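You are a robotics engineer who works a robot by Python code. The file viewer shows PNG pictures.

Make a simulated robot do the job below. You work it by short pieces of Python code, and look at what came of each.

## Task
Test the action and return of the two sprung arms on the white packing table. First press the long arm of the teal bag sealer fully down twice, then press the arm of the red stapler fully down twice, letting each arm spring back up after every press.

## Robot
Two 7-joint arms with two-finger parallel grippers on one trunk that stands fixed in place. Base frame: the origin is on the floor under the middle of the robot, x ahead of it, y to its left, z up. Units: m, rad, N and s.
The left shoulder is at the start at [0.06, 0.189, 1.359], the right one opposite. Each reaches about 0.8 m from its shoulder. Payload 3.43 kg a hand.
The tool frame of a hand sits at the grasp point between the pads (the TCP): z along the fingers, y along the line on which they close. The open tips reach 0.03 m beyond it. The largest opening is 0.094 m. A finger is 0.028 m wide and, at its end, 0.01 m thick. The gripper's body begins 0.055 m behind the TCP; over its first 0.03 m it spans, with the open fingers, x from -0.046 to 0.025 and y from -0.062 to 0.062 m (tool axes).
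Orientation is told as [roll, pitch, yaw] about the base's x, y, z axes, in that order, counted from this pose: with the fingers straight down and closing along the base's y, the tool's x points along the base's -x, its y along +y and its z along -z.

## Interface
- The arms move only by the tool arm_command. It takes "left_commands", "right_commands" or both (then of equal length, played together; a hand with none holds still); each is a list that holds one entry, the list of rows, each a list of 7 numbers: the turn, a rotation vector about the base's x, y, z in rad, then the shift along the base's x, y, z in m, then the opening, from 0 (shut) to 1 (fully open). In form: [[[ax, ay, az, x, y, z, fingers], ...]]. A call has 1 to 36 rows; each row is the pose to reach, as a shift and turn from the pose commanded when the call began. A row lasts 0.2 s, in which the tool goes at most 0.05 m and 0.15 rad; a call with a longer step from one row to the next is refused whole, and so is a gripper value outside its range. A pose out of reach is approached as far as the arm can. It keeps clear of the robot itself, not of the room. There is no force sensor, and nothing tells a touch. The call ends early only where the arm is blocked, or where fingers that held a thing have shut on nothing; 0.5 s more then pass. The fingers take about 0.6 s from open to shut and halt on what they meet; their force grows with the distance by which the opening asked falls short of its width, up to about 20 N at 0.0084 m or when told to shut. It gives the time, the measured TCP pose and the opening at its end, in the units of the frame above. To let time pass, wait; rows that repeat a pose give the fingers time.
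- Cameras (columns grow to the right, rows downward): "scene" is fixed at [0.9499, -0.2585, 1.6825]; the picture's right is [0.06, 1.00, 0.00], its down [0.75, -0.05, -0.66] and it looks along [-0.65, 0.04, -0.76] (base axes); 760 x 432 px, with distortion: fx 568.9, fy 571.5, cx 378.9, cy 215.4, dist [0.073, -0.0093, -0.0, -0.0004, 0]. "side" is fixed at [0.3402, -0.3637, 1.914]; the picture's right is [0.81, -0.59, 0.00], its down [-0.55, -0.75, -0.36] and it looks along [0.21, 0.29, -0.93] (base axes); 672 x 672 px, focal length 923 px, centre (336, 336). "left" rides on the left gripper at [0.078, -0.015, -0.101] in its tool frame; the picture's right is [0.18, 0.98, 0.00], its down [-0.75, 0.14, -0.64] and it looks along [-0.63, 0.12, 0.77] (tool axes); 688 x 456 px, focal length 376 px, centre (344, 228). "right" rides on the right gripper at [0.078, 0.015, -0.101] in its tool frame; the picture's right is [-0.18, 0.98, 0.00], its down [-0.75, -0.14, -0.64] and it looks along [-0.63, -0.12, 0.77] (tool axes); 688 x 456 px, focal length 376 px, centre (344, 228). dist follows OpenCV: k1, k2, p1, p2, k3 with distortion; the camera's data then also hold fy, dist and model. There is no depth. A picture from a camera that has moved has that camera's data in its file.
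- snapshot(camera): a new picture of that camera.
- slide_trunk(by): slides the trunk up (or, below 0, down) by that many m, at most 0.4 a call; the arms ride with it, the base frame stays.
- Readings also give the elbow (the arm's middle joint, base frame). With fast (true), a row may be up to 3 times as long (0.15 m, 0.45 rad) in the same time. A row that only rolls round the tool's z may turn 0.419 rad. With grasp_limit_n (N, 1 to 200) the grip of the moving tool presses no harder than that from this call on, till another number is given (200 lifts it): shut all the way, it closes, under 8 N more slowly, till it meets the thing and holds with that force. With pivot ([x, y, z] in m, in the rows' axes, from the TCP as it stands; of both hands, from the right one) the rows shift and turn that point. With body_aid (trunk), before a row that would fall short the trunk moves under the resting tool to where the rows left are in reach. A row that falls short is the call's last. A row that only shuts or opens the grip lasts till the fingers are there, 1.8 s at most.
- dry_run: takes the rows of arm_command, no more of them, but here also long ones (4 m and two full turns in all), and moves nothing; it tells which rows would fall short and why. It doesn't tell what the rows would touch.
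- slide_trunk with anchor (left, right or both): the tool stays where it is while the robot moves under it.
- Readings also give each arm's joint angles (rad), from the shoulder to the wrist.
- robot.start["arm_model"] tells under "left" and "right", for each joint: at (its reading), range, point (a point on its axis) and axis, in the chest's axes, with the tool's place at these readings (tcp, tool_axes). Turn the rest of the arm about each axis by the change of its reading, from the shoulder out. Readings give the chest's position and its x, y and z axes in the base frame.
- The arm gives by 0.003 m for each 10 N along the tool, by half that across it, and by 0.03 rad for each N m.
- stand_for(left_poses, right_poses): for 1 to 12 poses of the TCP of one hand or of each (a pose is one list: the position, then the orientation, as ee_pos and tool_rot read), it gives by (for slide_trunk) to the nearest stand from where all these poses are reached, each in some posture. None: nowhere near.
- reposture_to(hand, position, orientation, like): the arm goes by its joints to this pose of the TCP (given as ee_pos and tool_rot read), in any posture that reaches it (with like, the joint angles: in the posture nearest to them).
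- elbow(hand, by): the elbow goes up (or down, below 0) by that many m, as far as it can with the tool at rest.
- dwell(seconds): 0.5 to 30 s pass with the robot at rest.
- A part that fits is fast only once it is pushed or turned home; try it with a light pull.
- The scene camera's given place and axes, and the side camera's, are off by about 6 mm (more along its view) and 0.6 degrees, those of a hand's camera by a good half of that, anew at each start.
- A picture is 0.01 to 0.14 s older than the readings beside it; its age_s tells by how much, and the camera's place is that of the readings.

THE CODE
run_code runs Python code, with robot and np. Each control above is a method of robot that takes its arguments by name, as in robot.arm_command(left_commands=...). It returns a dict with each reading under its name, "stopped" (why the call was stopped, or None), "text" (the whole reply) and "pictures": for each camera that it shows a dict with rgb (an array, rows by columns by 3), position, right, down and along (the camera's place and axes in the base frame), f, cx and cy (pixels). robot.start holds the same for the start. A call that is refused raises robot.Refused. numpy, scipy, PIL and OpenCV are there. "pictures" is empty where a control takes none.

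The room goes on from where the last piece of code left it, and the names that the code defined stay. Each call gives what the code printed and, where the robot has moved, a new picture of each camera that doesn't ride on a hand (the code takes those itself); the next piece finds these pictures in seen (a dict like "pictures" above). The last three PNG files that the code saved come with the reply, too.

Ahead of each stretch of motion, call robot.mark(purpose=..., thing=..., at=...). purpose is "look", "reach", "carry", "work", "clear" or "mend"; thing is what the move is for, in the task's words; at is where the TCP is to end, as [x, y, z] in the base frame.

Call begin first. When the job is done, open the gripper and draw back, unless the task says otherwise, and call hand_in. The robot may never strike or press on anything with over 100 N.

Request:
begin()

```text
The code runs in /workdir/runs/start0.
t: 0.0
left_ee_pos: [0.4135, 0.0325, 1.1911]
left_tool_rot: [0.003, 0.002, 0.001]
left_finger_gap: 0.0941
left_joint angles: [-0.412, 0.513, 0.148, 1.885, 0.0, 0.595, 0.412]
left_elbow: [0.2471, 0.1071, 1.6015]
right_ee_pos: [0.2598, -0.4871, 1.2472]
right_tool_rot: [0.002, 0.001, 0.001]
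right_finger_gap: 0.0939
right_joint angles: [0.984, 0.309, 0.178, 1.939, 0.0, 0.716, -0.984]
right_elbow: [0.1447, -0.3148, 1.6318]
trunk travel left (down, up): [-0.931, 0.059]
chest position: [0.0023, -0.0019, 1.3589]
chest axes: [[1.0, 0.0004, -0.0011], [-0.0004, 1.0, 0.0013], [0.0011, -0.0013, 1.0]]
at 0 s; pictures: scene, side
```

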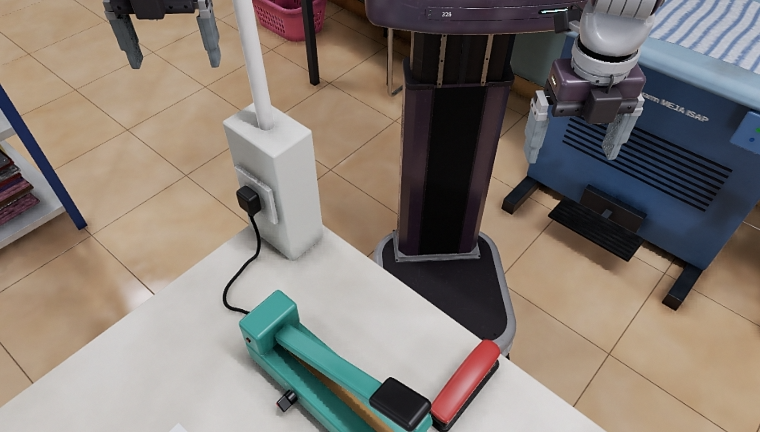

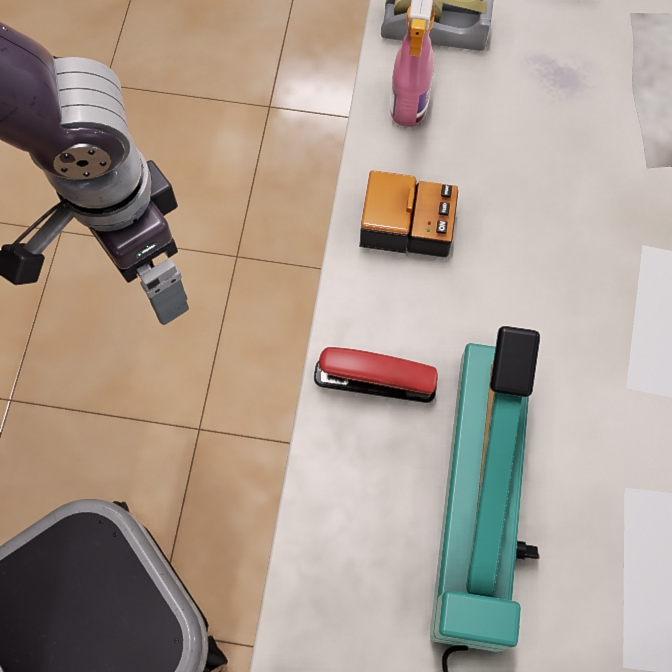

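```python
from PIL import Image
import cv2
print(robot.start.keys())
P={}
for c in ['scene','side','left','right']:
    r=robot.snapshot(camera=c); P[c]=r['pictures'][c]
    print(c,{k:v for k,v in P[c].items() if k!='rgb'})
def crop(p,box,s,name):
    im=Image.fromarray(p['rgb']).crop(box); im=im.resize((int(im.width*s),int(im.height*s)),Image.BICUBIC); im.save(name)
crop(P['scene'],(220,272,520,432),4,'a.png')
crop(P['side'],(300,310,560,672),3,'b.png')
Image.fromarray(np.vstack([P['left']['rgb'],P['right']['rgb']])).save('c.png')
print(robot.start['arm_model'])
```

```text
dict_keys(['stopped', 'text', 't', 'left_ee_pos', 'left_tool_rot', 'left_finger_gap', 'left_joint angles', 'left_elbow', 'right_ee_pos', 'right_tool_rot', 'right_finger_gap', 'right_joint angles', 'right_elbow', 'trunk travel left (down, up)', 'chest position', 'chest axes', 'pictures', 'arm_model'])
scene {'position': array([ 0.9499, -0.2585,  1.6825]), 'right': array([0.0635, 0.998 , 0.    ]), 'down': array([ 0.7541, -0.048 , -0.655 ]), 'along': array([-0.6536,  0.0416, -0.7557]), 'f': 568.9, 'cx': 378.9, 'cy': 215.4, 'fy': 571.5, 'dist': array([ 0.073 , -0.0093, -0.    , -0.0004,  0.    ]), 'model': 'radial', 'age_s': 0.051}
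side {'position': array([ 0.3402, -0.3637,  1.914 ]), 'right': array([ 0.8071, -0.5903,  0.    ]), 'down': array([-0.55  , -0.7519, -0.3635]), 'along': array([ 0.2146,  0.2934, -0.9316]), 'f': 923.2, 'cx': 336.0, 'cy': 336.0, 'age_s': 0.033}
left {'position': array([0.3345, 0.0183, 1.2928]), 'right': array([-1.834e-01,  9.831e-01,  5.000e-04]), 'down': array([0.7537, 0.1403, 0.642 ]), 'along': array([ 0.6311,  0.1182, -0.7667]), 'f': 376.4, 'cx': 344.0, 'cy': 228.0, 'age_s': 0.024}
right {'position': array([ 0.1816, -0.4719,  1.3479]), 'right': array([1.850e-01, 9.827e-01, 1.000e-04]), 'down': array([ 0.753 , -0.1419,  0.6426]), 'along': array([ 0.6315, -0.1188, -0.7662]), 'f': 376.4, 'cx': 344.0, 'cy': 228.0, 'age_s': 0.022}
{'left': {'at': [-0.41242, 0.51382, 0.14818, 1.88443, 0.00035, 0.59498, 0.4126], 'range': [[-2.25147, 2.25147], [-0.31416, 2.70526], [-0.45379, 1.65806], [0.03491, 2.56563], [-2.86234, 2.86234], [-2.00713, 0.95993], [-3.00197, 3.00197]], 'point': [[0.0586, 0.1904, -0.0998], [0.0585, 0.1906, 0.0002], [0.1298, 0.1595, 0.1386], [0.2441, 0.1095, 0.2427], [0.315, 0.0785, 0.1906], [0.4096, 0.037, 0.0385], [0.4097, 0.0369, -0.0315]], 'axis': [[-0.0011, 0.0013, 1.0], [0.4009, 0.9161, -0.0007], [0.4009, 0.9161, -0.0007], [0.4009, 0.9161, -0.0007], [-0.5146, 0.2258, 0.8272], [0.4006, 0.9162, -0.0009], [-0.0013, 0.0016, 1.0]], 'slides': [False, False, False, False, False, False, False], 'tcp': [0.4099, 0.0366, -0.1665], 'tool_axes': [[-1.0, -0.0004, -0.0013], [-0.0004, 1.0, -0.0016], [0.0013, -0.0016, -1.0]]}, 'right': {'at': [0.98437, 0.30875, 0.17733, 1.93906, -0.00017, 0.71628, -0.98437], 'range': [[-2.25147, 2.25147], [-0.31416, 2.70526], [-0.45379, 1.65806], [0.03491, 2.56563], [-2.86234, 2.86234], [-2.00713, 0.95993], [-3.00197, 3.00197]], 'point': [[0.0586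, -0.1872, -0.0993], [0.0585, -0.1871, 0.0007], [0.085, -0.2271, 0.152], [0.1428, -0.3142, 0.2764], [0.1888, -0.3834, 0.234], [0.2558, -0.4842, 0.0955], [0.2559, -0.4843, 0.0255]], 'axis': [[0.0011, -0.0013, -1.0], [0.8329, 0.5534, 0.0002], [0.8329, 0.5534, 0.0002], [0.8329, 0.5534, 0.0002], [0.3643, -0.548, -0.753], [0.8328, 0.5535, 0.0001], [0.0012, -0.0016, -1.0]], 'slides': [False, False, False, False, False, False, False], 'tcp': [0.256, -0.4845, -0.1095], 'tool_axes': [[-1.0, -0.0001, -0.0012], [-0.0001, 1.0, -0.0016], [0.0012, -0.0016, -1.0]]}}
at 0 s; pictures: a.png, b.png, c.png
```

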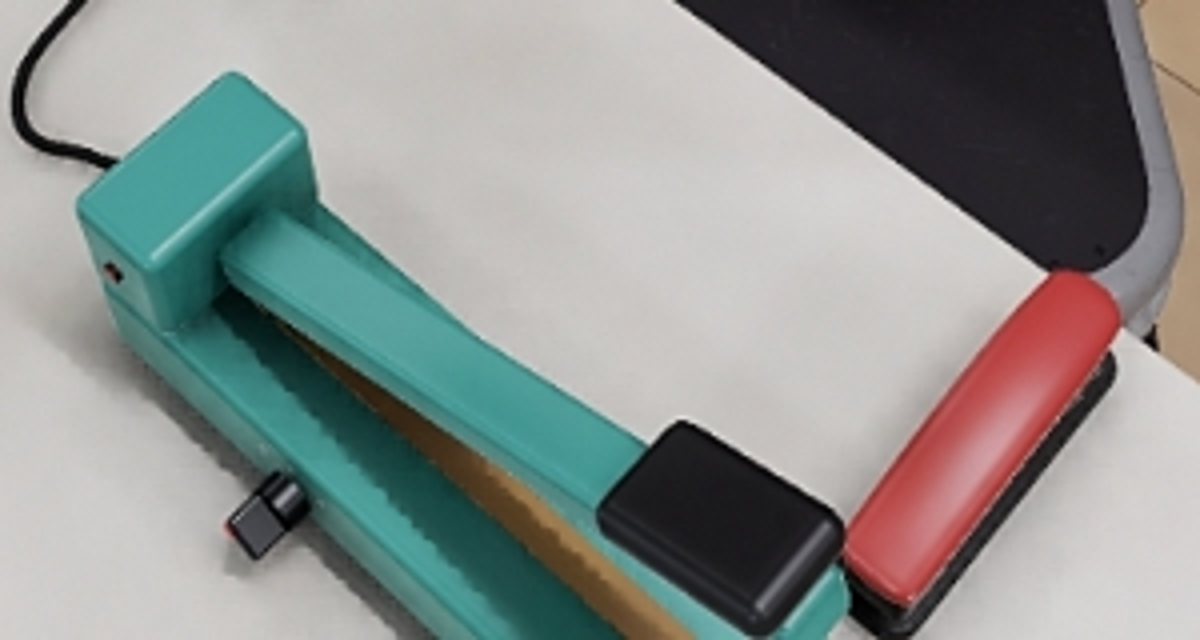

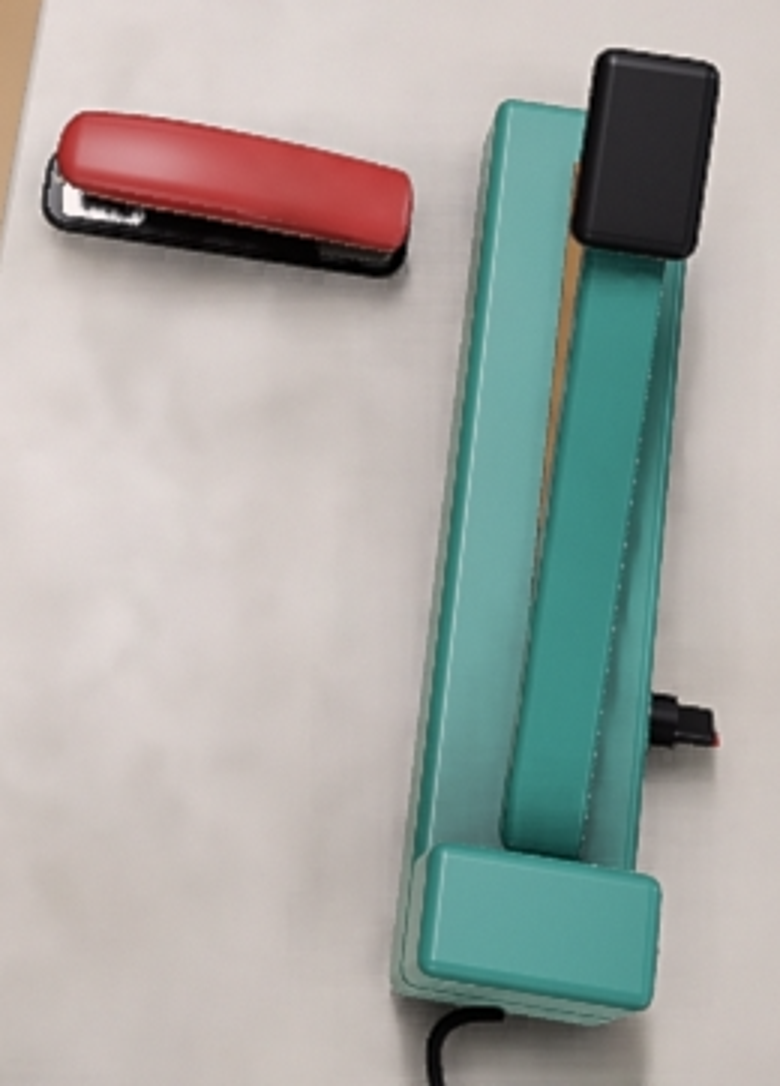

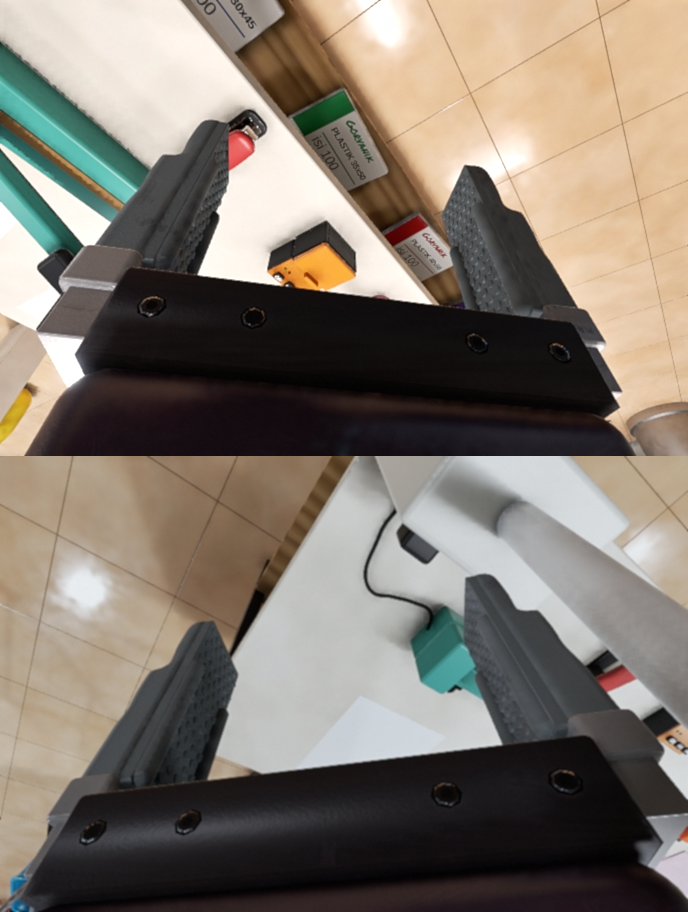

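```python
np.set_printoptions(precision=4,suppress=True)
def ray(p,uv):
    K=np.array([[p['f'],0,p['cx']],[0,p.get('fy',p['f']),p['cy']],[0,0,1]])
    n=cv2.undistortPoints(np.array([[uv]],float),K,np.array(p.get('dist',np.zeros(5)),float))[0,0]
    d=n[0]*np.array(p['right'])+n[1]*np.array(p['down'])+np.array(p['along'])
    return np.array(p['position']),d/np.linalg.norm(d)
def proj(p,X):
    X=np.atleast_2d(X)-p['position']
    R=np.array([p['right'],p['down'],p['along']])
    K=np.array([[p['f'],0,p['cx']],[0,p.get('fy',p['f']),p['cy']],[0,0,1]])
    return cv2.projectPoints((X@R.T).astype(float),np.zeros(3),np.zeros(3),K,np.array(p.get('dist',np.zeros(5)),float))[0][:,0]
def tri(*obs):
    A=np.zeros((3,3));b=np.zeros(3);rs=[ray(p,uv) for p,uv in obs]
    for o,d in rs:
        M=np.eye(3)-np.outer(d,d);A+=M;b+=M@o
    X=np.linalg.solve(A,b)
    return X,np.array([np.linalg.norm(np.cross(X-o,d)) for o,d in rs])
def onz(p,uv,z):
    o,d=ray(p,uv);return o+d*(z-o[2])/d[2]
sc=lambda x,y:(220+x/4,272+y/4); sd=lambda x,y:(300+x/3,310+y/3)
pairs={'pad hr':((683,424),(585,241)),'pad hf':((602,510),(691,252)),'pad ef':((760,612),(714,66)),'pad er':((840,528),(607,55)),
'h br':((232,74),(426,970)),'h bf':((82,203),(650,1001)),'h ff':((150,262),(655,882)),'h fr':((301,130),(442,850)),
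'knob red':((228,535),(717,740)),'st nose':((1095,285),(68,145)),'st back':((875,575),(408,210)),'st back near':((848,545),(402,245)),'st back far':((905,598),(410,178))}
for k,(a,b) in pairs.items(): print(k,*tri((P['scene'],sc(*a)),(P['side'],sd(*b))))
for z in [.7,.75,.8,.85,.9]:
    print(z,[onz(P['scene'],u,z)[:2] for u in [(325,227),(604,431)]],[onz(P['side'],u,z)[:2] for u in [(250,671),(369,0)]])
crop(P['left'],(0,0,400,330),3,'a.png')
crop(P['side'],(305,330,455,420),8,'b.png')
crop(P['scene'],(410,325,520,432),8,'c.png')
```

```text
pad hr [ 0.6413 -0.2248  1.0207] [0.0006 0.0006]
pad hf [ 0.6671 -0.2502  1.0224] [0.0004 0.0004]
pad ef [ 0.7082 -0.2077  1.0445] [0.0006 0.0006]
pad er [ 0.6838 -0.1819  1.039 ] [0.0004 0.0004]
h br [ 0.4595 -0.3797  0.9538] [0.0009 0.0009]
h bf [ 0.5126 -0.4304  0.9559] [0.0006 0.0006]
h ff [ 0.5384 -0.4033  0.9566] [0.0013 0.0013]
h fr [ 0.4874 -0.3527  0.9561] [0.0007 0.0007]
knob red [ 0.6054 -0.3818  0.879 ] [0.0017 0.0017]
st nose [ 0.5431 -0.0599  0.9077] [0.0001 0.0001]
st back [ 0.6386 -0.1542  0.8875] [0. 0.]
st back near [ 0.6277 -0.1632  0.8877] [0.0009 0.0009]
st back far [ 0.6473 -0.1447  0.888 ] [0.0002 0.0002]
0.7 [array([ 0.1267, -0.3273]), array([0.6053, 0.1463])] [array([ 0.2715, -0.2775]), array([1.014 , 0.4655])]
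0.75 [array([ 0.1686, -0.3238]), array([0.6228, 0.1257])] [array([ 0.2744, -0.281 ]), array([0.9862, 0.4314])]
0.8 [array([ 0.2105, -0.3203]), array([0.6404, 0.1051])] [array([ 0.2772, -0.2846]), array([0.9585, 0.3972])]
0.85 [array([ 0.2524, -0.3168]), array([0.6579, 0.0845])] [array([ 0.28  , -0.2881]), array([0.9307, 0.3631])]
0.9 [array([ 0.2943, -0.3133]), array([0.6755, 0.0639])] [array([ 0.2828, -0.2917]), array([0.903 , 0.3289])]
at 0 s; pictures: a.png, b.png, c.png
```

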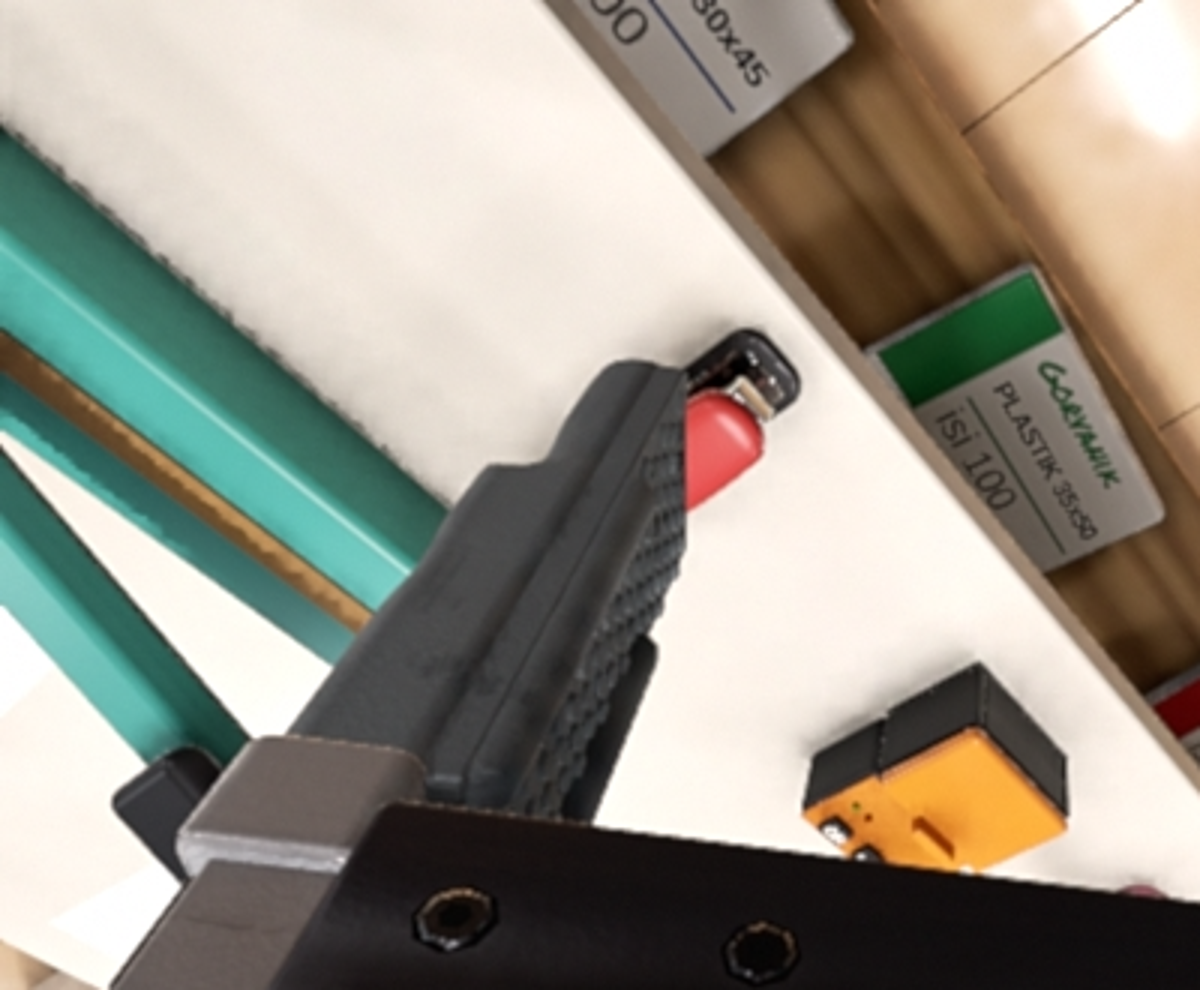

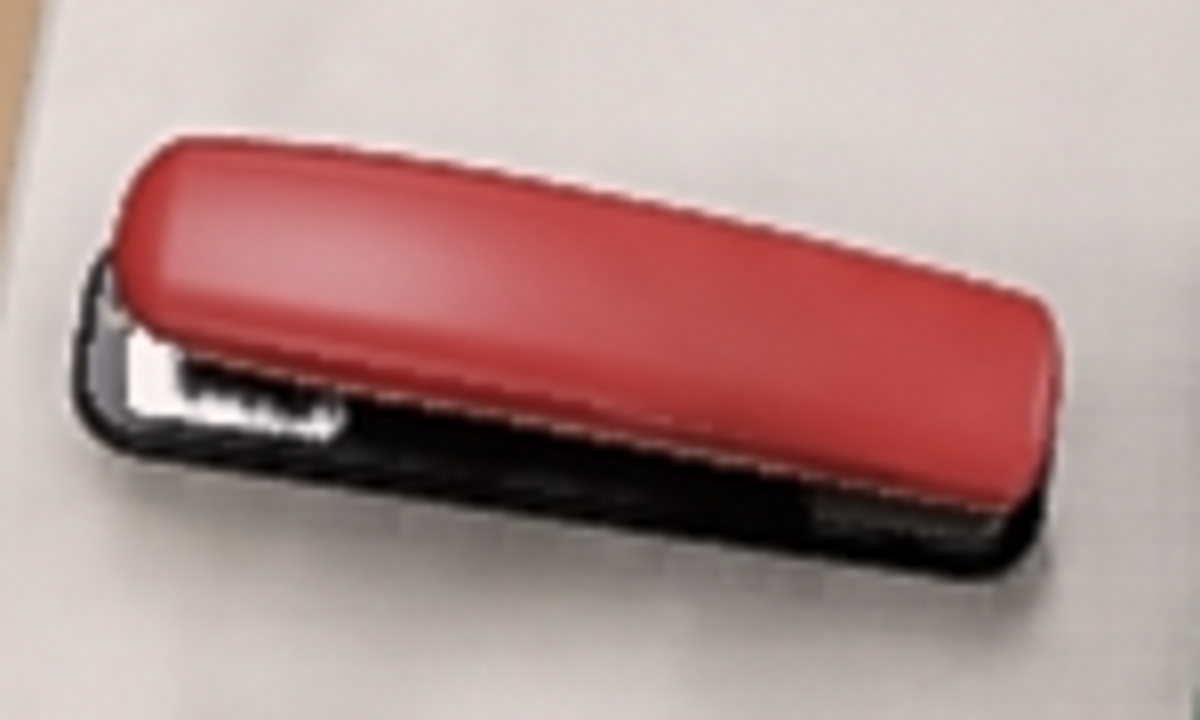

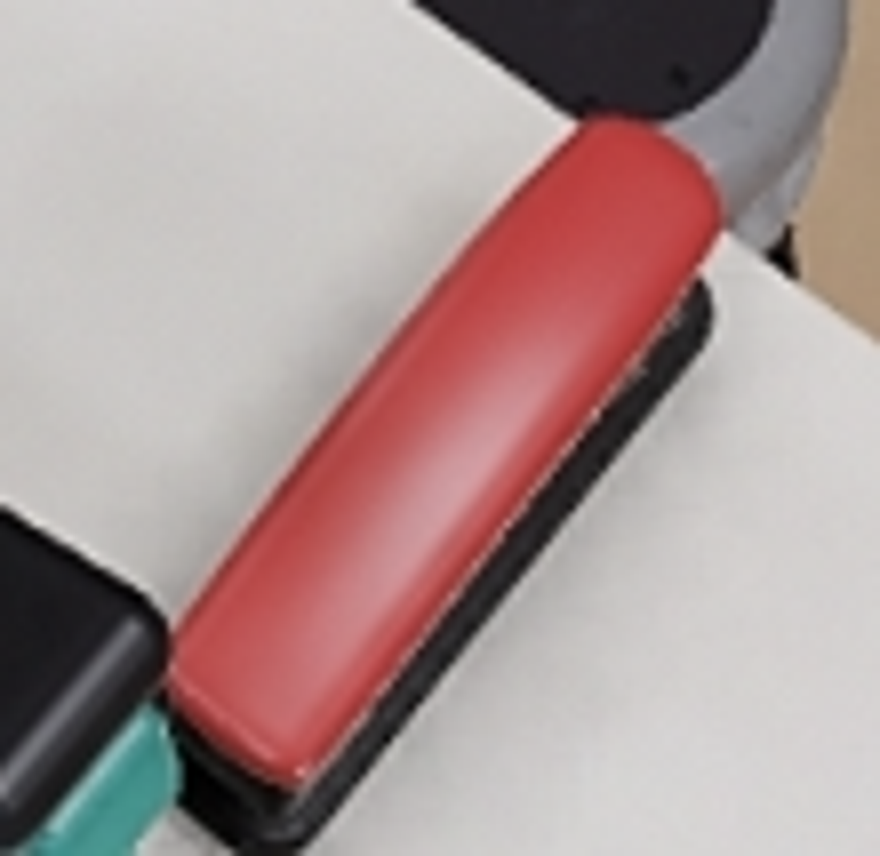

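```python
print(tri((P['scene'],(265.5,124)),(P['right'],(517,68))))
X,_=tri((P['scene'],(265.5,124)),(P['right'],(517,68)))
for z in np.arange(1.0,1.9,.1): print(round(z,2),proj(P['scene'],[X[0],X[1],z]),proj(P['right'],[X[0],X[1],z]),proj(P['side'],[X[0],X[1],z]),proj(P['left'],[X[0],X[1],z]))
from scipy.spatial.transform import Rotation as Rot
R0=np.diag([-1.,1,-1])
def ori(head,tilt,roll=0):
    # hand leaning outward (tips away) along heading
    return Rot.from_euler('z',head)*Rot.from_euler('y',-tilt)*Rot.from_euler('z',roll)
for hand,head in [('left',-.58),('right',0)]:
  for tilt in [0,.2,.35,.5,.65,.8,.95]:
    R=ori(head,tilt);zt=R.apply([0,0,-1])
    ps=[list(np.array(t)-.03*zt)+list(R.as_euler('xyz')) for t in [(.675,-.216,1.06),(.688,-.203,.945)]]
    r=robot.stand_for(**{hand+'_poses':ps}); print(hand,tilt,r['text'])
for hand,head in [('left',-.48),('right',0.23)]:
  for tilt in [0,.2,.35]:
    R=ori(head,tilt);zt=R.apply([0,0,-1])
    ps=[list(np.array(t)-.03*zt)+list(R.as_euler('xyz')) for t in [(.555,-.072,.95),(.555,-.072,.87)]]
    r=robot.stand_for(**{hand+'_poses':ps}); print('st',hand,tilt,r['text'])
crop(P['scene'],(80,0,400,280),3.5,'a.png')
crop(P['right'],(300,0,688,330),3,'b.png')
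```

```text
(array([ 0.2692, -0.3863,  1.119 ]), array([0.001, 0.001]))
1.0 [[276.9336 179.318 ]] [[465.128  23.012]] [[287.0566 768.0692]] [[-728.3892 -588.8799]]
1.1 [[267.9931 133.4223]] [[504.6229  59.0898]] [[280.8653 777.1576]] [[-2126.8013 -1243.2536]]
1.2 [[257.1853  78.5455]] [[582.311  130.0563]] [[272.881  788.8784]] [[8462.1993 3711.7688]]
1.3 [[243.818   11.4935]] [[805.4593 333.8978]] [[262.1924 804.5686]] [[1879.5702  631.49  ]]
1.4 [[226.8077 -72.728 ]] [[7575.576  6518.2618]] [[247.146  826.6562]] [[1191.8854  309.6944]]
1.5 [[ 204.3809 -182.3408]] [[-185.0812 -570.9409]] [[224.3939 860.0552]] [[929.5753 186.9489]]
1.6 [[ 173.5176 -331.5897]] [[  88.7688 -320.7845]] [[185.9794 916.446 ]] [[791.1918 122.1936]]
1.7 [[ 129.0474 -545.856 ]] [[ 175.8072 -241.2766]] [[ 107.2413 1032.0301]] [[705.6939  82.1857]]
1.8 [[  63.6875 -865.5477]] [[ 218.572  -202.2119]] [[-145.4439 1402.9605]] [[647.6286  55.0146]]
left 0 by: None
left 0.2 by: None
left 0.35 by: None
left 0.5 by: None
left 0.65 by: None
left 0.8 by: None
left 0.95 by: -0.2
right 0 by: None
right 0.2 by: None
right 0.35 by: -0.1
right 0.5 by: -0.1
right 0.65 by: -0.2
right 0.8 by: -0.2
right 0.95 by: -0.1
st left 0 by: None
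st left 0.2 by: -0.2
st left 0.35 by: -0.2
st right 0 by: -0.2
st right 0.2 by: -0.2
st right 0.35 by: -0.1
at 0 s; pictures: scene, side, a.png, b.png
```

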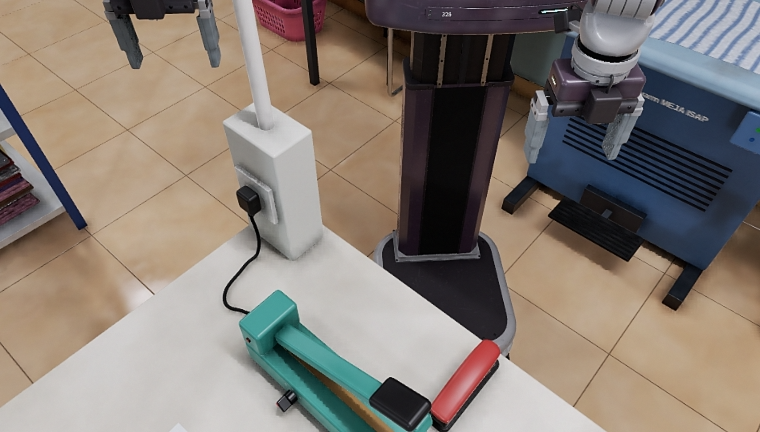

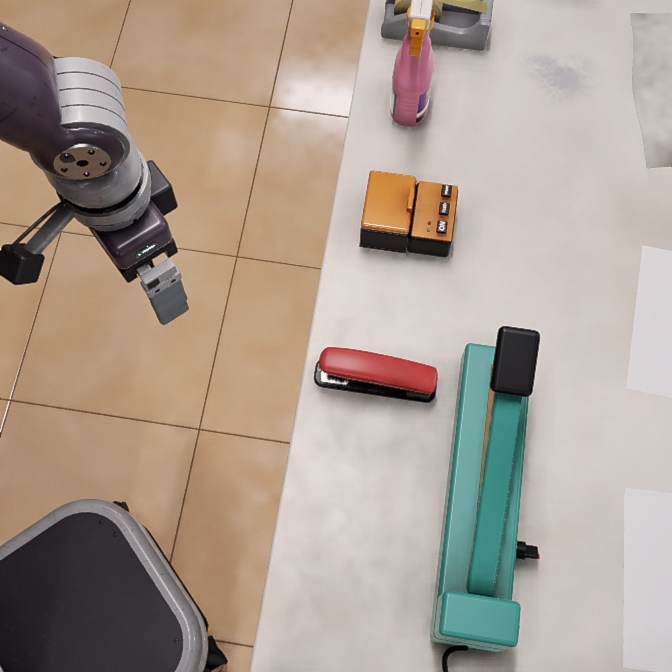

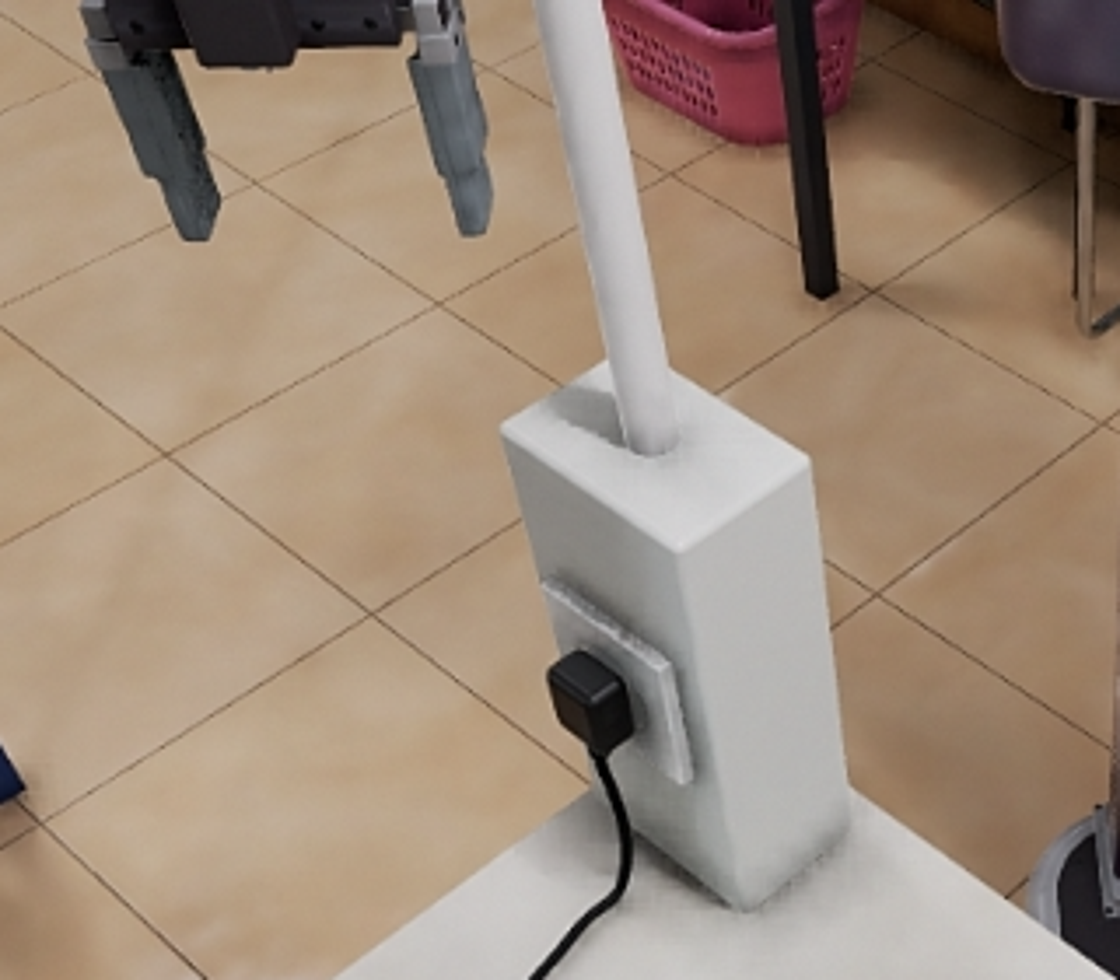

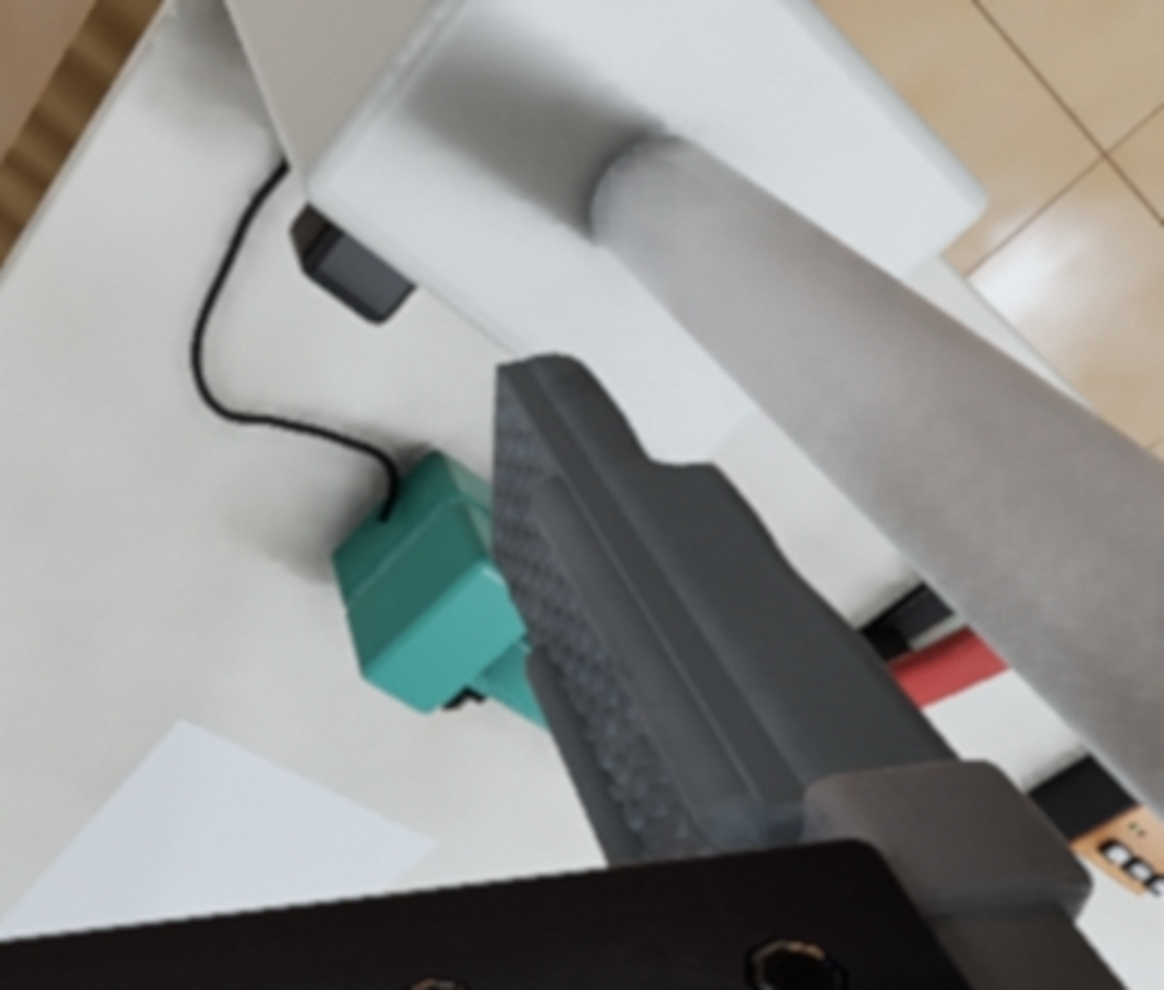

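```python
pc=np.mean([tri((P['scene'],sc(*pairs[k][0])),(P['side'],sd(*pairs[k][1])))[0] for k in pairs if k.startswith('pad')],0)
hc=np.mean([tri((P['scene'],sc(*pairs[k][0])),(P['side'],sd(*pairs[k][1])))[0] for k in pairs if k.startswith('h ')],0)
U=pc-hc;U[2]=0;U/=np.linalg.norm(U);V=np.array([U[1],-U[0],0]);O=np.array([hc[0],hc[1],0])
print(pc,hc,U,V)
loc=lambda X:np.array([(X-O)@U,(X-O)@V,X[2]])
def onv(p,uv,v):
    o,d=ray(p,uv);return loc(o+d*(v-(o-O)@V)/(d@V))
print('pad',loc(pc))
print('arm top far edge',[onv(P['scene'],sc(*a),.013) for a in [(226,252),(400,365),(597,492)]])
print('arm top near edge',[onv(P['scene'],sc(*a),-.013) for a in [(272,208),(450,322),(645,443)]])
print('arm low far edge',[onv(P['scene'],sc(*a),.015) for a in [(228,282),(400,398),(595,530)]])
print('strip centre',[onv(P['scene'],sc(*a),0) for a in [(480,478),(670,635)]])
print('strip centre left cam',[onv(P['left'],(a[0]/3,a[1]/3),0) for a in [(0,350),(360,620)]])
print('arm low near edge left cam',[onv(P['left'],(a[0]/3,a[1]/3),-.015) for a in [(0,447),(248,735)]])
print('arm top far edge left cam',[onv(P['left'],(a[0]/3,a[1]/3),.013) for a in [(0,605),(145,762)]])
print('pad corner in left',proj(P['left'],[0.6671,-0.2502,1.0224])*3,proj(P['left'],[0.6413,-0.2248,1.0207])*3)
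print('housing corners in right',(proj(P['right'],[[0.4595,-0.3797,0.9538],[0.5126,-0.4304,0.9559],[0.5384,-0.4033,0.9566]])-[300,0])*3)
print('base top',onv(P['scene'],sc(172,335),.04),'lamp',onv(P['scene'],sc(113,272),.04))
print('base end side',[loc(onz(P['side'],sd(503,102),z)) for z in (.89,.9)])
print('box',[onz(P['scene'],(80+a[0]/3.5,a[1]/3.5),1.119) for a in [(502,428),(680,550),(810,458)]])
print('table',tri((P['side'],sd(393,992)),(P['right'],(300+437/3,452/3))))
print('stapler base nose',tri((P['side'],(305+80/8,330+340/8)),(P['left'],(780/3,350/3))))
print('stapler nose left',proj(P['left'],[0.5431,-0.0599,0.9077])*3)
# finger tips as a check of the fixed cameras
for h in ['left','right']:
    e=np.array(robot.start[h+'_ee_pos'])
    for s in(-1,1): print(h,s,proj(P['scene'],e+[0,s*.052,-.03]),proj(P['side'],e+[0,s*.052,-.03]),proj(P[h],[e+[-.01,s*.047,-.03],e+[.01,s*.047,-.03]]))
crop(P['scene'],(510,60,660,180),7,'a.png')
crop(P['side'],(0,150,220,340),5,'b.png')
```

```text
[ 0.6751 -0.2162  1.0316] [ 0.4995 -0.3915  0.9556] [0.7076 0.7066 0.    ] [ 0.7066 -0.7076  0.    ]
pad [ 0.2482 -0.      1.0316]
arm top far edge [array([0.029 , 0.013 , 0.9438]), array([0.1222, 0.013 , 0.9791]), array([0.211 , 0.013 , 1.0141])]
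arm top near edge [array([ 0.0234, -0.013 ,  0.9346]), array([ 0.1188, -0.013 ,  0.9669]), array([ 0.2077, -0.013 ,  1.0005])]
arm low far edge [array([0.0284, 0.015 , 0.9238]), array([0.1219, 0.015 , 0.9578]), array([0.2116, 0.015 , 0.9908])]
strip centre [array([0.1409, 0.    , 0.8975]), array([0.2306, 0.    , 0.9088])]
strip centre left cam [array([ 0.1016, -0.    ,  0.8991]), array([ 0.2504, -0.    ,  0.8987])]
arm low near edge left cam [array([ 0.1275, -0.015 ,  0.9484]), array([ 0.2411, -0.015 ,  0.9901])]
arm top far edge left cam [array([0.1611, 0.013 , 0.9791]), array([0.2253, 0.013 , 1.0013])]
pad corner in left [[ 79.6908 799.4538]] [[138.9496 751.8417]]
housing corners in right [[475.6667 545.8499]
 [360.2766 664.872 ]
 [423.3343 700.3525]]
base top [0.0242 0.04   0.9142] lamp [-0.0064  0.04    0.9239]
base end side [array([ 0.3158, -0.0378,  0.89  ]), array([ 0.3118, -0.0388,  0.9   ])]
box [array([ 0.2624, -0.4504,  1.119 ]), array([ 0.3433, -0.37  ,  1.119 ]), array([ 0.2895, -0.3178,  1.119 ])]
table (array([ 0.4546, -0.3798,  0.8816]), array([0.001, 0.001]))
stapler base nose (array([ 0.5397, -0.0496,  0.8488]), array([0.0035, 0.0035]))
stapler nose left [[720.195  410.9769]]
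left -1 [[533.9274 158.6819]] [[173.481  307.2927]] [[223.6583 128.582 ]
 [224.5608 173.7892]]
left 1 [[612.7698 154.8387]] [[112.5392 223.2563]] [[461.6798 168.572 ]
 [444.2443 207.6528]]
right -1 [[142.0028  66.8784]] [[ 397.4718 1018.9728]] [[222.7322 168.4982]
 [240.6474 207.8298]]
right 1 [[219.7885  64.9706]] [[301.6319 866.6951]] [[462.3837 127.725 ]
 [461.7096 173.3316]]
at 0 s; pictures: a.png, b.png
```

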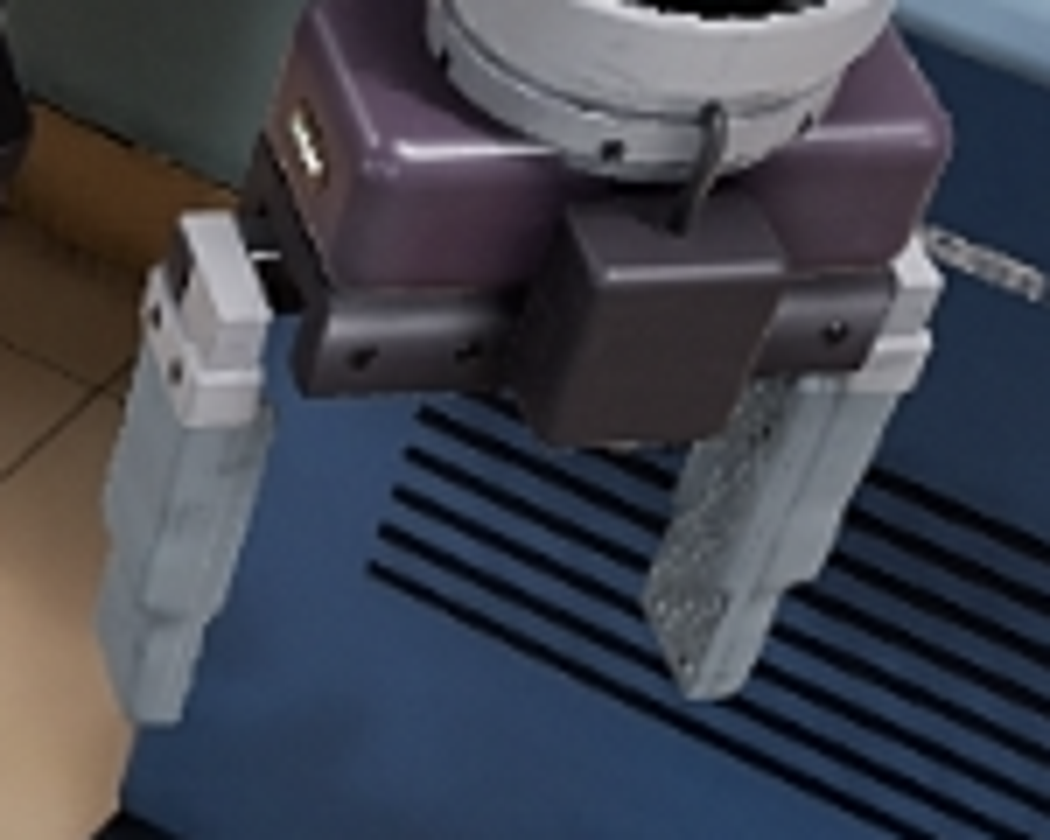

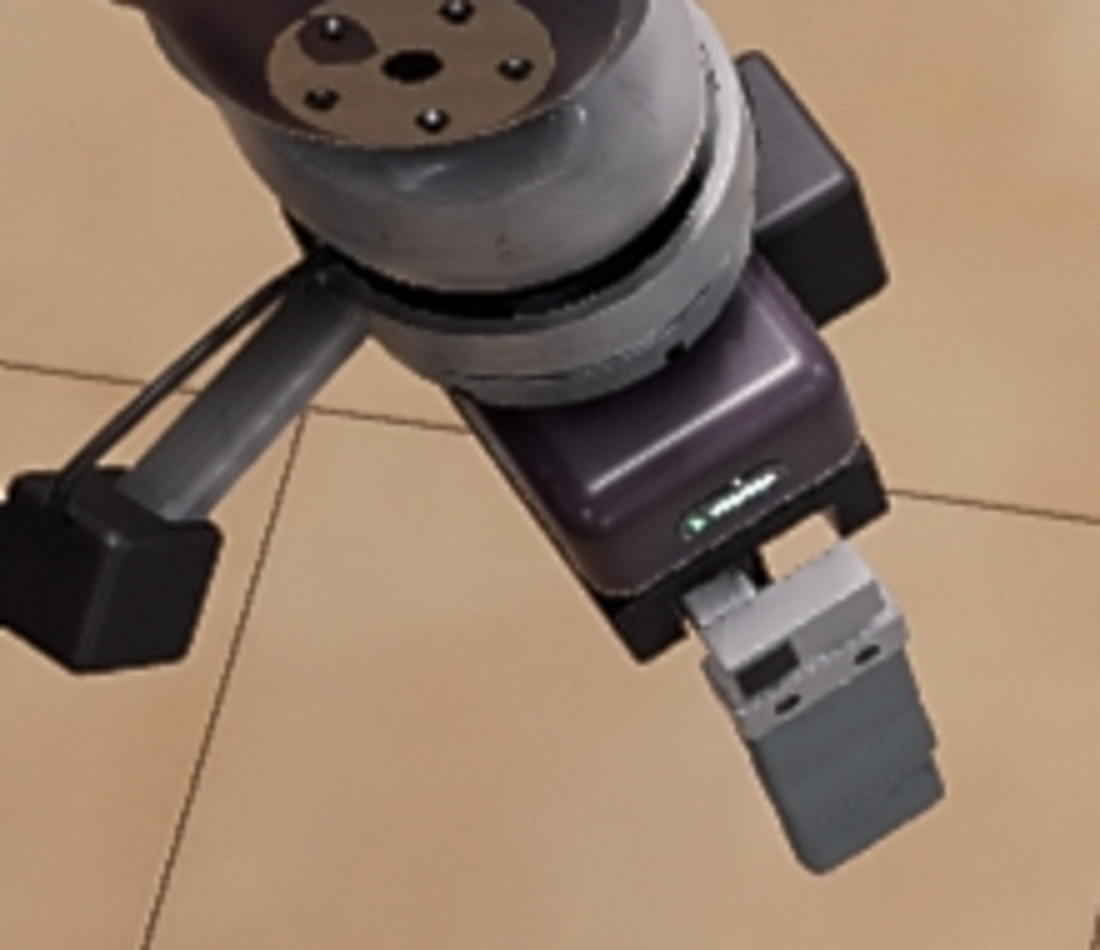

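```python
from scipy.spatial.transform import Slerp
cmd={'p':np.array(robot.start['left_ee_pos']),'R':Rot.identity()}
def ease(n):
    t=np.arange(1,n+1)/n; return (1-np.cos(np.pi*t))/2
def rows_of(poses,g=0):
    gs=np.broadcast_to(g,len(poses))
    return [[*map(float,(R*cmd['R'].inv()).as_rotvec()),*map(float,p-cmd['p']),float(k)] for (p,R),k in zip(poses,gs)]
def line(p0,Ra,p1,Rb,n):
    s=Slerp([0,1],Rot.concatenate([Ra,Rb])); return [(p0+(p1-p0)*t,s(min(t,1))) for t in ease(n)]
RS=ori(-.57,.92)
p1=np.array([.605,-.165,1.105])
n=13
path=line(cmd['p'],cmd['R'],p1,RS,n)
L=rows_of(path,np.clip(1-np.arange(1,n+1)/7,0,1))
Rr=[[0,0,0,float(-.09*t),float(-.055*t),0,1] for t in ease(n)]
print(robot.dry_run(left_commands=[L],right_commands=[Rr])['text'])
def tcp_for(c,R): return np.array(c)-R.apply(R0@np.array([.013,0,.029]))
for tilt in [.85,.88,.92,.96]:
    R=ori(-.57,tilt)
    ps=[list(tcp_for(t,R))+list(R.as_euler('xyz')) for t in [(.675,-.216,1.055),(.69,-.20,.99),(.698,-.195,.915)]]
    print(tilt,robot.stand_for(left_poses=ps)['text'],[round(float(np.linalg.norm(np.array(q[:3])-.205*R.apply([0,0,-1])-[.061,.1885,1.159])),3) for q in ps])
```

```text
every row is in reach
0.85 by: None [0.571, 0.572, 0.582]
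0.88 by: None [0.566, 0.567, 0.578]
0.92 by: None [0.559, 0.561, 0.573]
0.96 by: None [0.553, 0.556, 0.568]
at 0 s; pictures: scene, side
```

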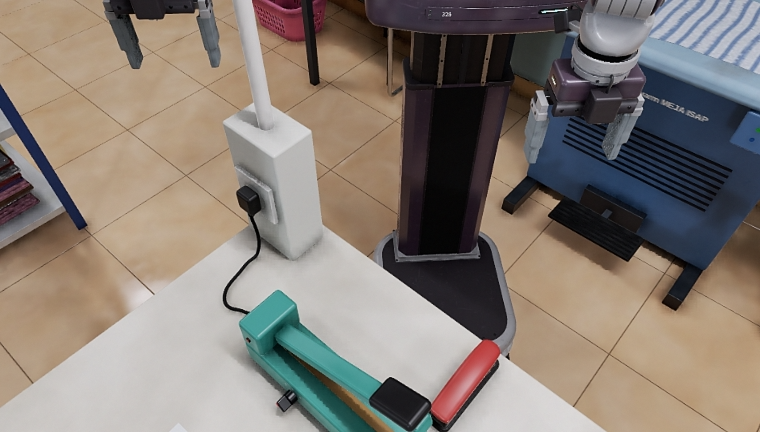

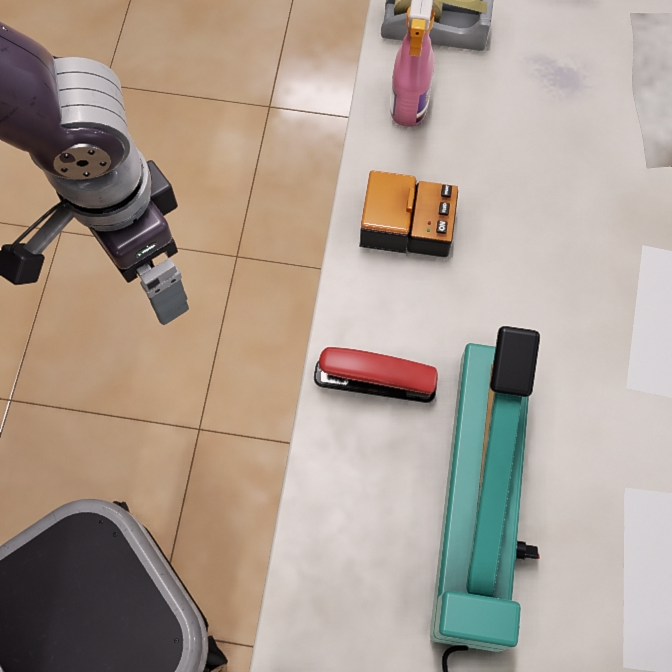

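```python
for dz in [.2,.27]:
  for tilt in [.88,.96,1.04]:
    R=ori(-.57,tilt)
    ps=[(tcp_for(t,R)+[0,0,dz],R) for t in [(.675,-.216,1.055),(.69,-.20,.99),(.698,-.195,.915)]]
    print(dz,tilt,robot.dry_run(left_commands=[rows_of(ps)])['text'])
pr=np.array(robot.start['right_ee_pos'])
def rr(p,R): return [*map(float,R.as_rotvec()),*map(float,np.array(p)-pr),0]
for rad in [.19,.17,.15]:
  for yaw in [0,.6]:
    ps=[rr((.17,-.45,1.24),ori(0,0))]+[rr((.06+rad*np.cos(a),-.189-rad*np.sin(a),1.23),ori(yaw,0)) for a in (1.15,.9,.6,.3)]+[rr((.4,-.21,1.23),ori(0,.1))]
    R=ori(0,.35);ps+=[rr(tcp_for(t,R)+[0,0,.15],R) for t in [(.675,-.216,1.055),(.69,-.20,.99),(.698,-.195,.915)]]
    print(rad,yaw,robot.dry_run(right_commands=[ps])['text'])
```

```text
0.2 0.88 every row is in reach
0.2 0.96 every row is in reach
0.2 1.04 every row is in reach
0.27 0.88 every row is in reach
0.27 0.96 every row is in reach
0.27 1.04 every row is in reach
0.19 0 every row is in reach
0.19 0.6 every row is in reach
0.17 0 every row is in reach
0.17 0.6 every row is in reach
0.15 0 right hand would fall short: row 2, 3, 4, 5 (row 2: joint 2, 4 at its end (1 is at the shoulder); short by 0.008 m and 0.0 rad; another posture of the arm reaches the last pose; with body_aid the robot looks for a place from which the rows are in reach)
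0.15 0.6 right hand would fall short: row 2, 3, 4, 5, 6 (row 2: joint 2, 4 at its end (1 is at the shoulder); short by 0.008 m and 0.035 rad; another posture of the arm reaches the last pose; with body_aid the robot looks for a place from which the rows are in reach)
at 0 s; pictures: scene, side
```

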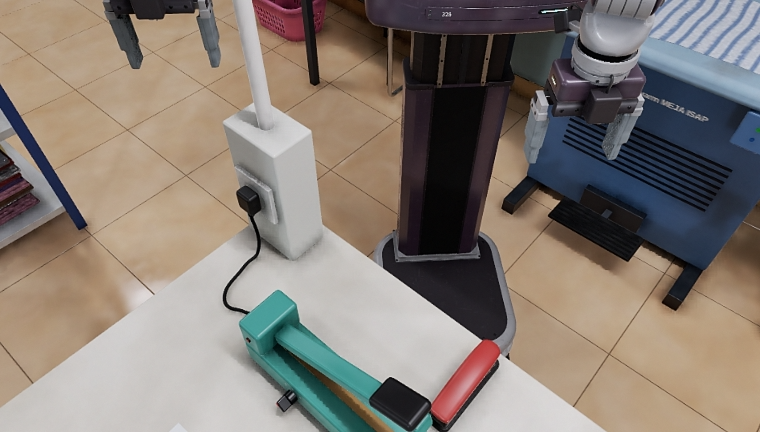

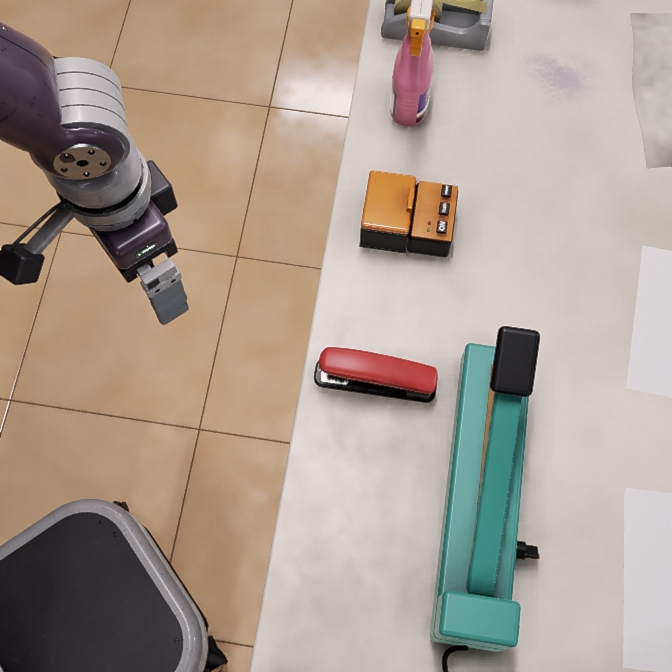

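```python
robot.mark(purpose='reach',thing='long arm of the teal bag sealer',at=[float(x) for x in p1])
r=robot.arm_command(left_commands=[L],right_commands=[Rr]); print(r['text'])
cmd['p'],cmd['R']=path[-1]
def snaps(): return {c:robot.snapshot(camera=c)['pictures'][c] for c in ['scene','side','left']}
Image.fromarray(robot.snapshot(camera='right')['pictures']['right']['rgb']).save('b.png')
Q=snaps(); rQ=r; Image.fromarray(Q['left']['rgb'][::-1,::-1]).resize((1376,912)).save('a.png')
```

```text
t: 3.8
left_ee_pos: [0.6029, -0.1636, 1.1049]
left_tool_rot: [-0.003, -0.917, -0.566]
left_finger_gap: 0.0
left_joint angles: [-0.576, 0.826, 1.19, 0.202, -1.056, 0.009, 1.063]
left_elbow: [0.2627, 0.0533, 1.3683]
right_ee_pos: [0.1678, -0.5415, 1.2473]
right_tool_rot: [0.002, 0.001, 0.001]
right_finger_gap: 0.0939
right_joint angles: [1.276, 0.33, 0.176, 1.897, -0.002, 0.738, -1.276]
right_elbow: [0.1066, -0.3424, 1.6304]
left joints allow a turn about the tool's z of: [5.76, -5.76]
right joints allow a turn about the tool's z of: [4.189, -1.745]
trunk travel left (down, up): [-0.931, 0.059]
chest position: [0.002, -0.0017, 1.3587]
chest axes: [[1.0, 0.0, -0.001], [0.0, 1.0, 0.0017], [0.001, -0.0017, 1.0]]
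at 4 s; pictures: scene, side, b.png, a.png
```

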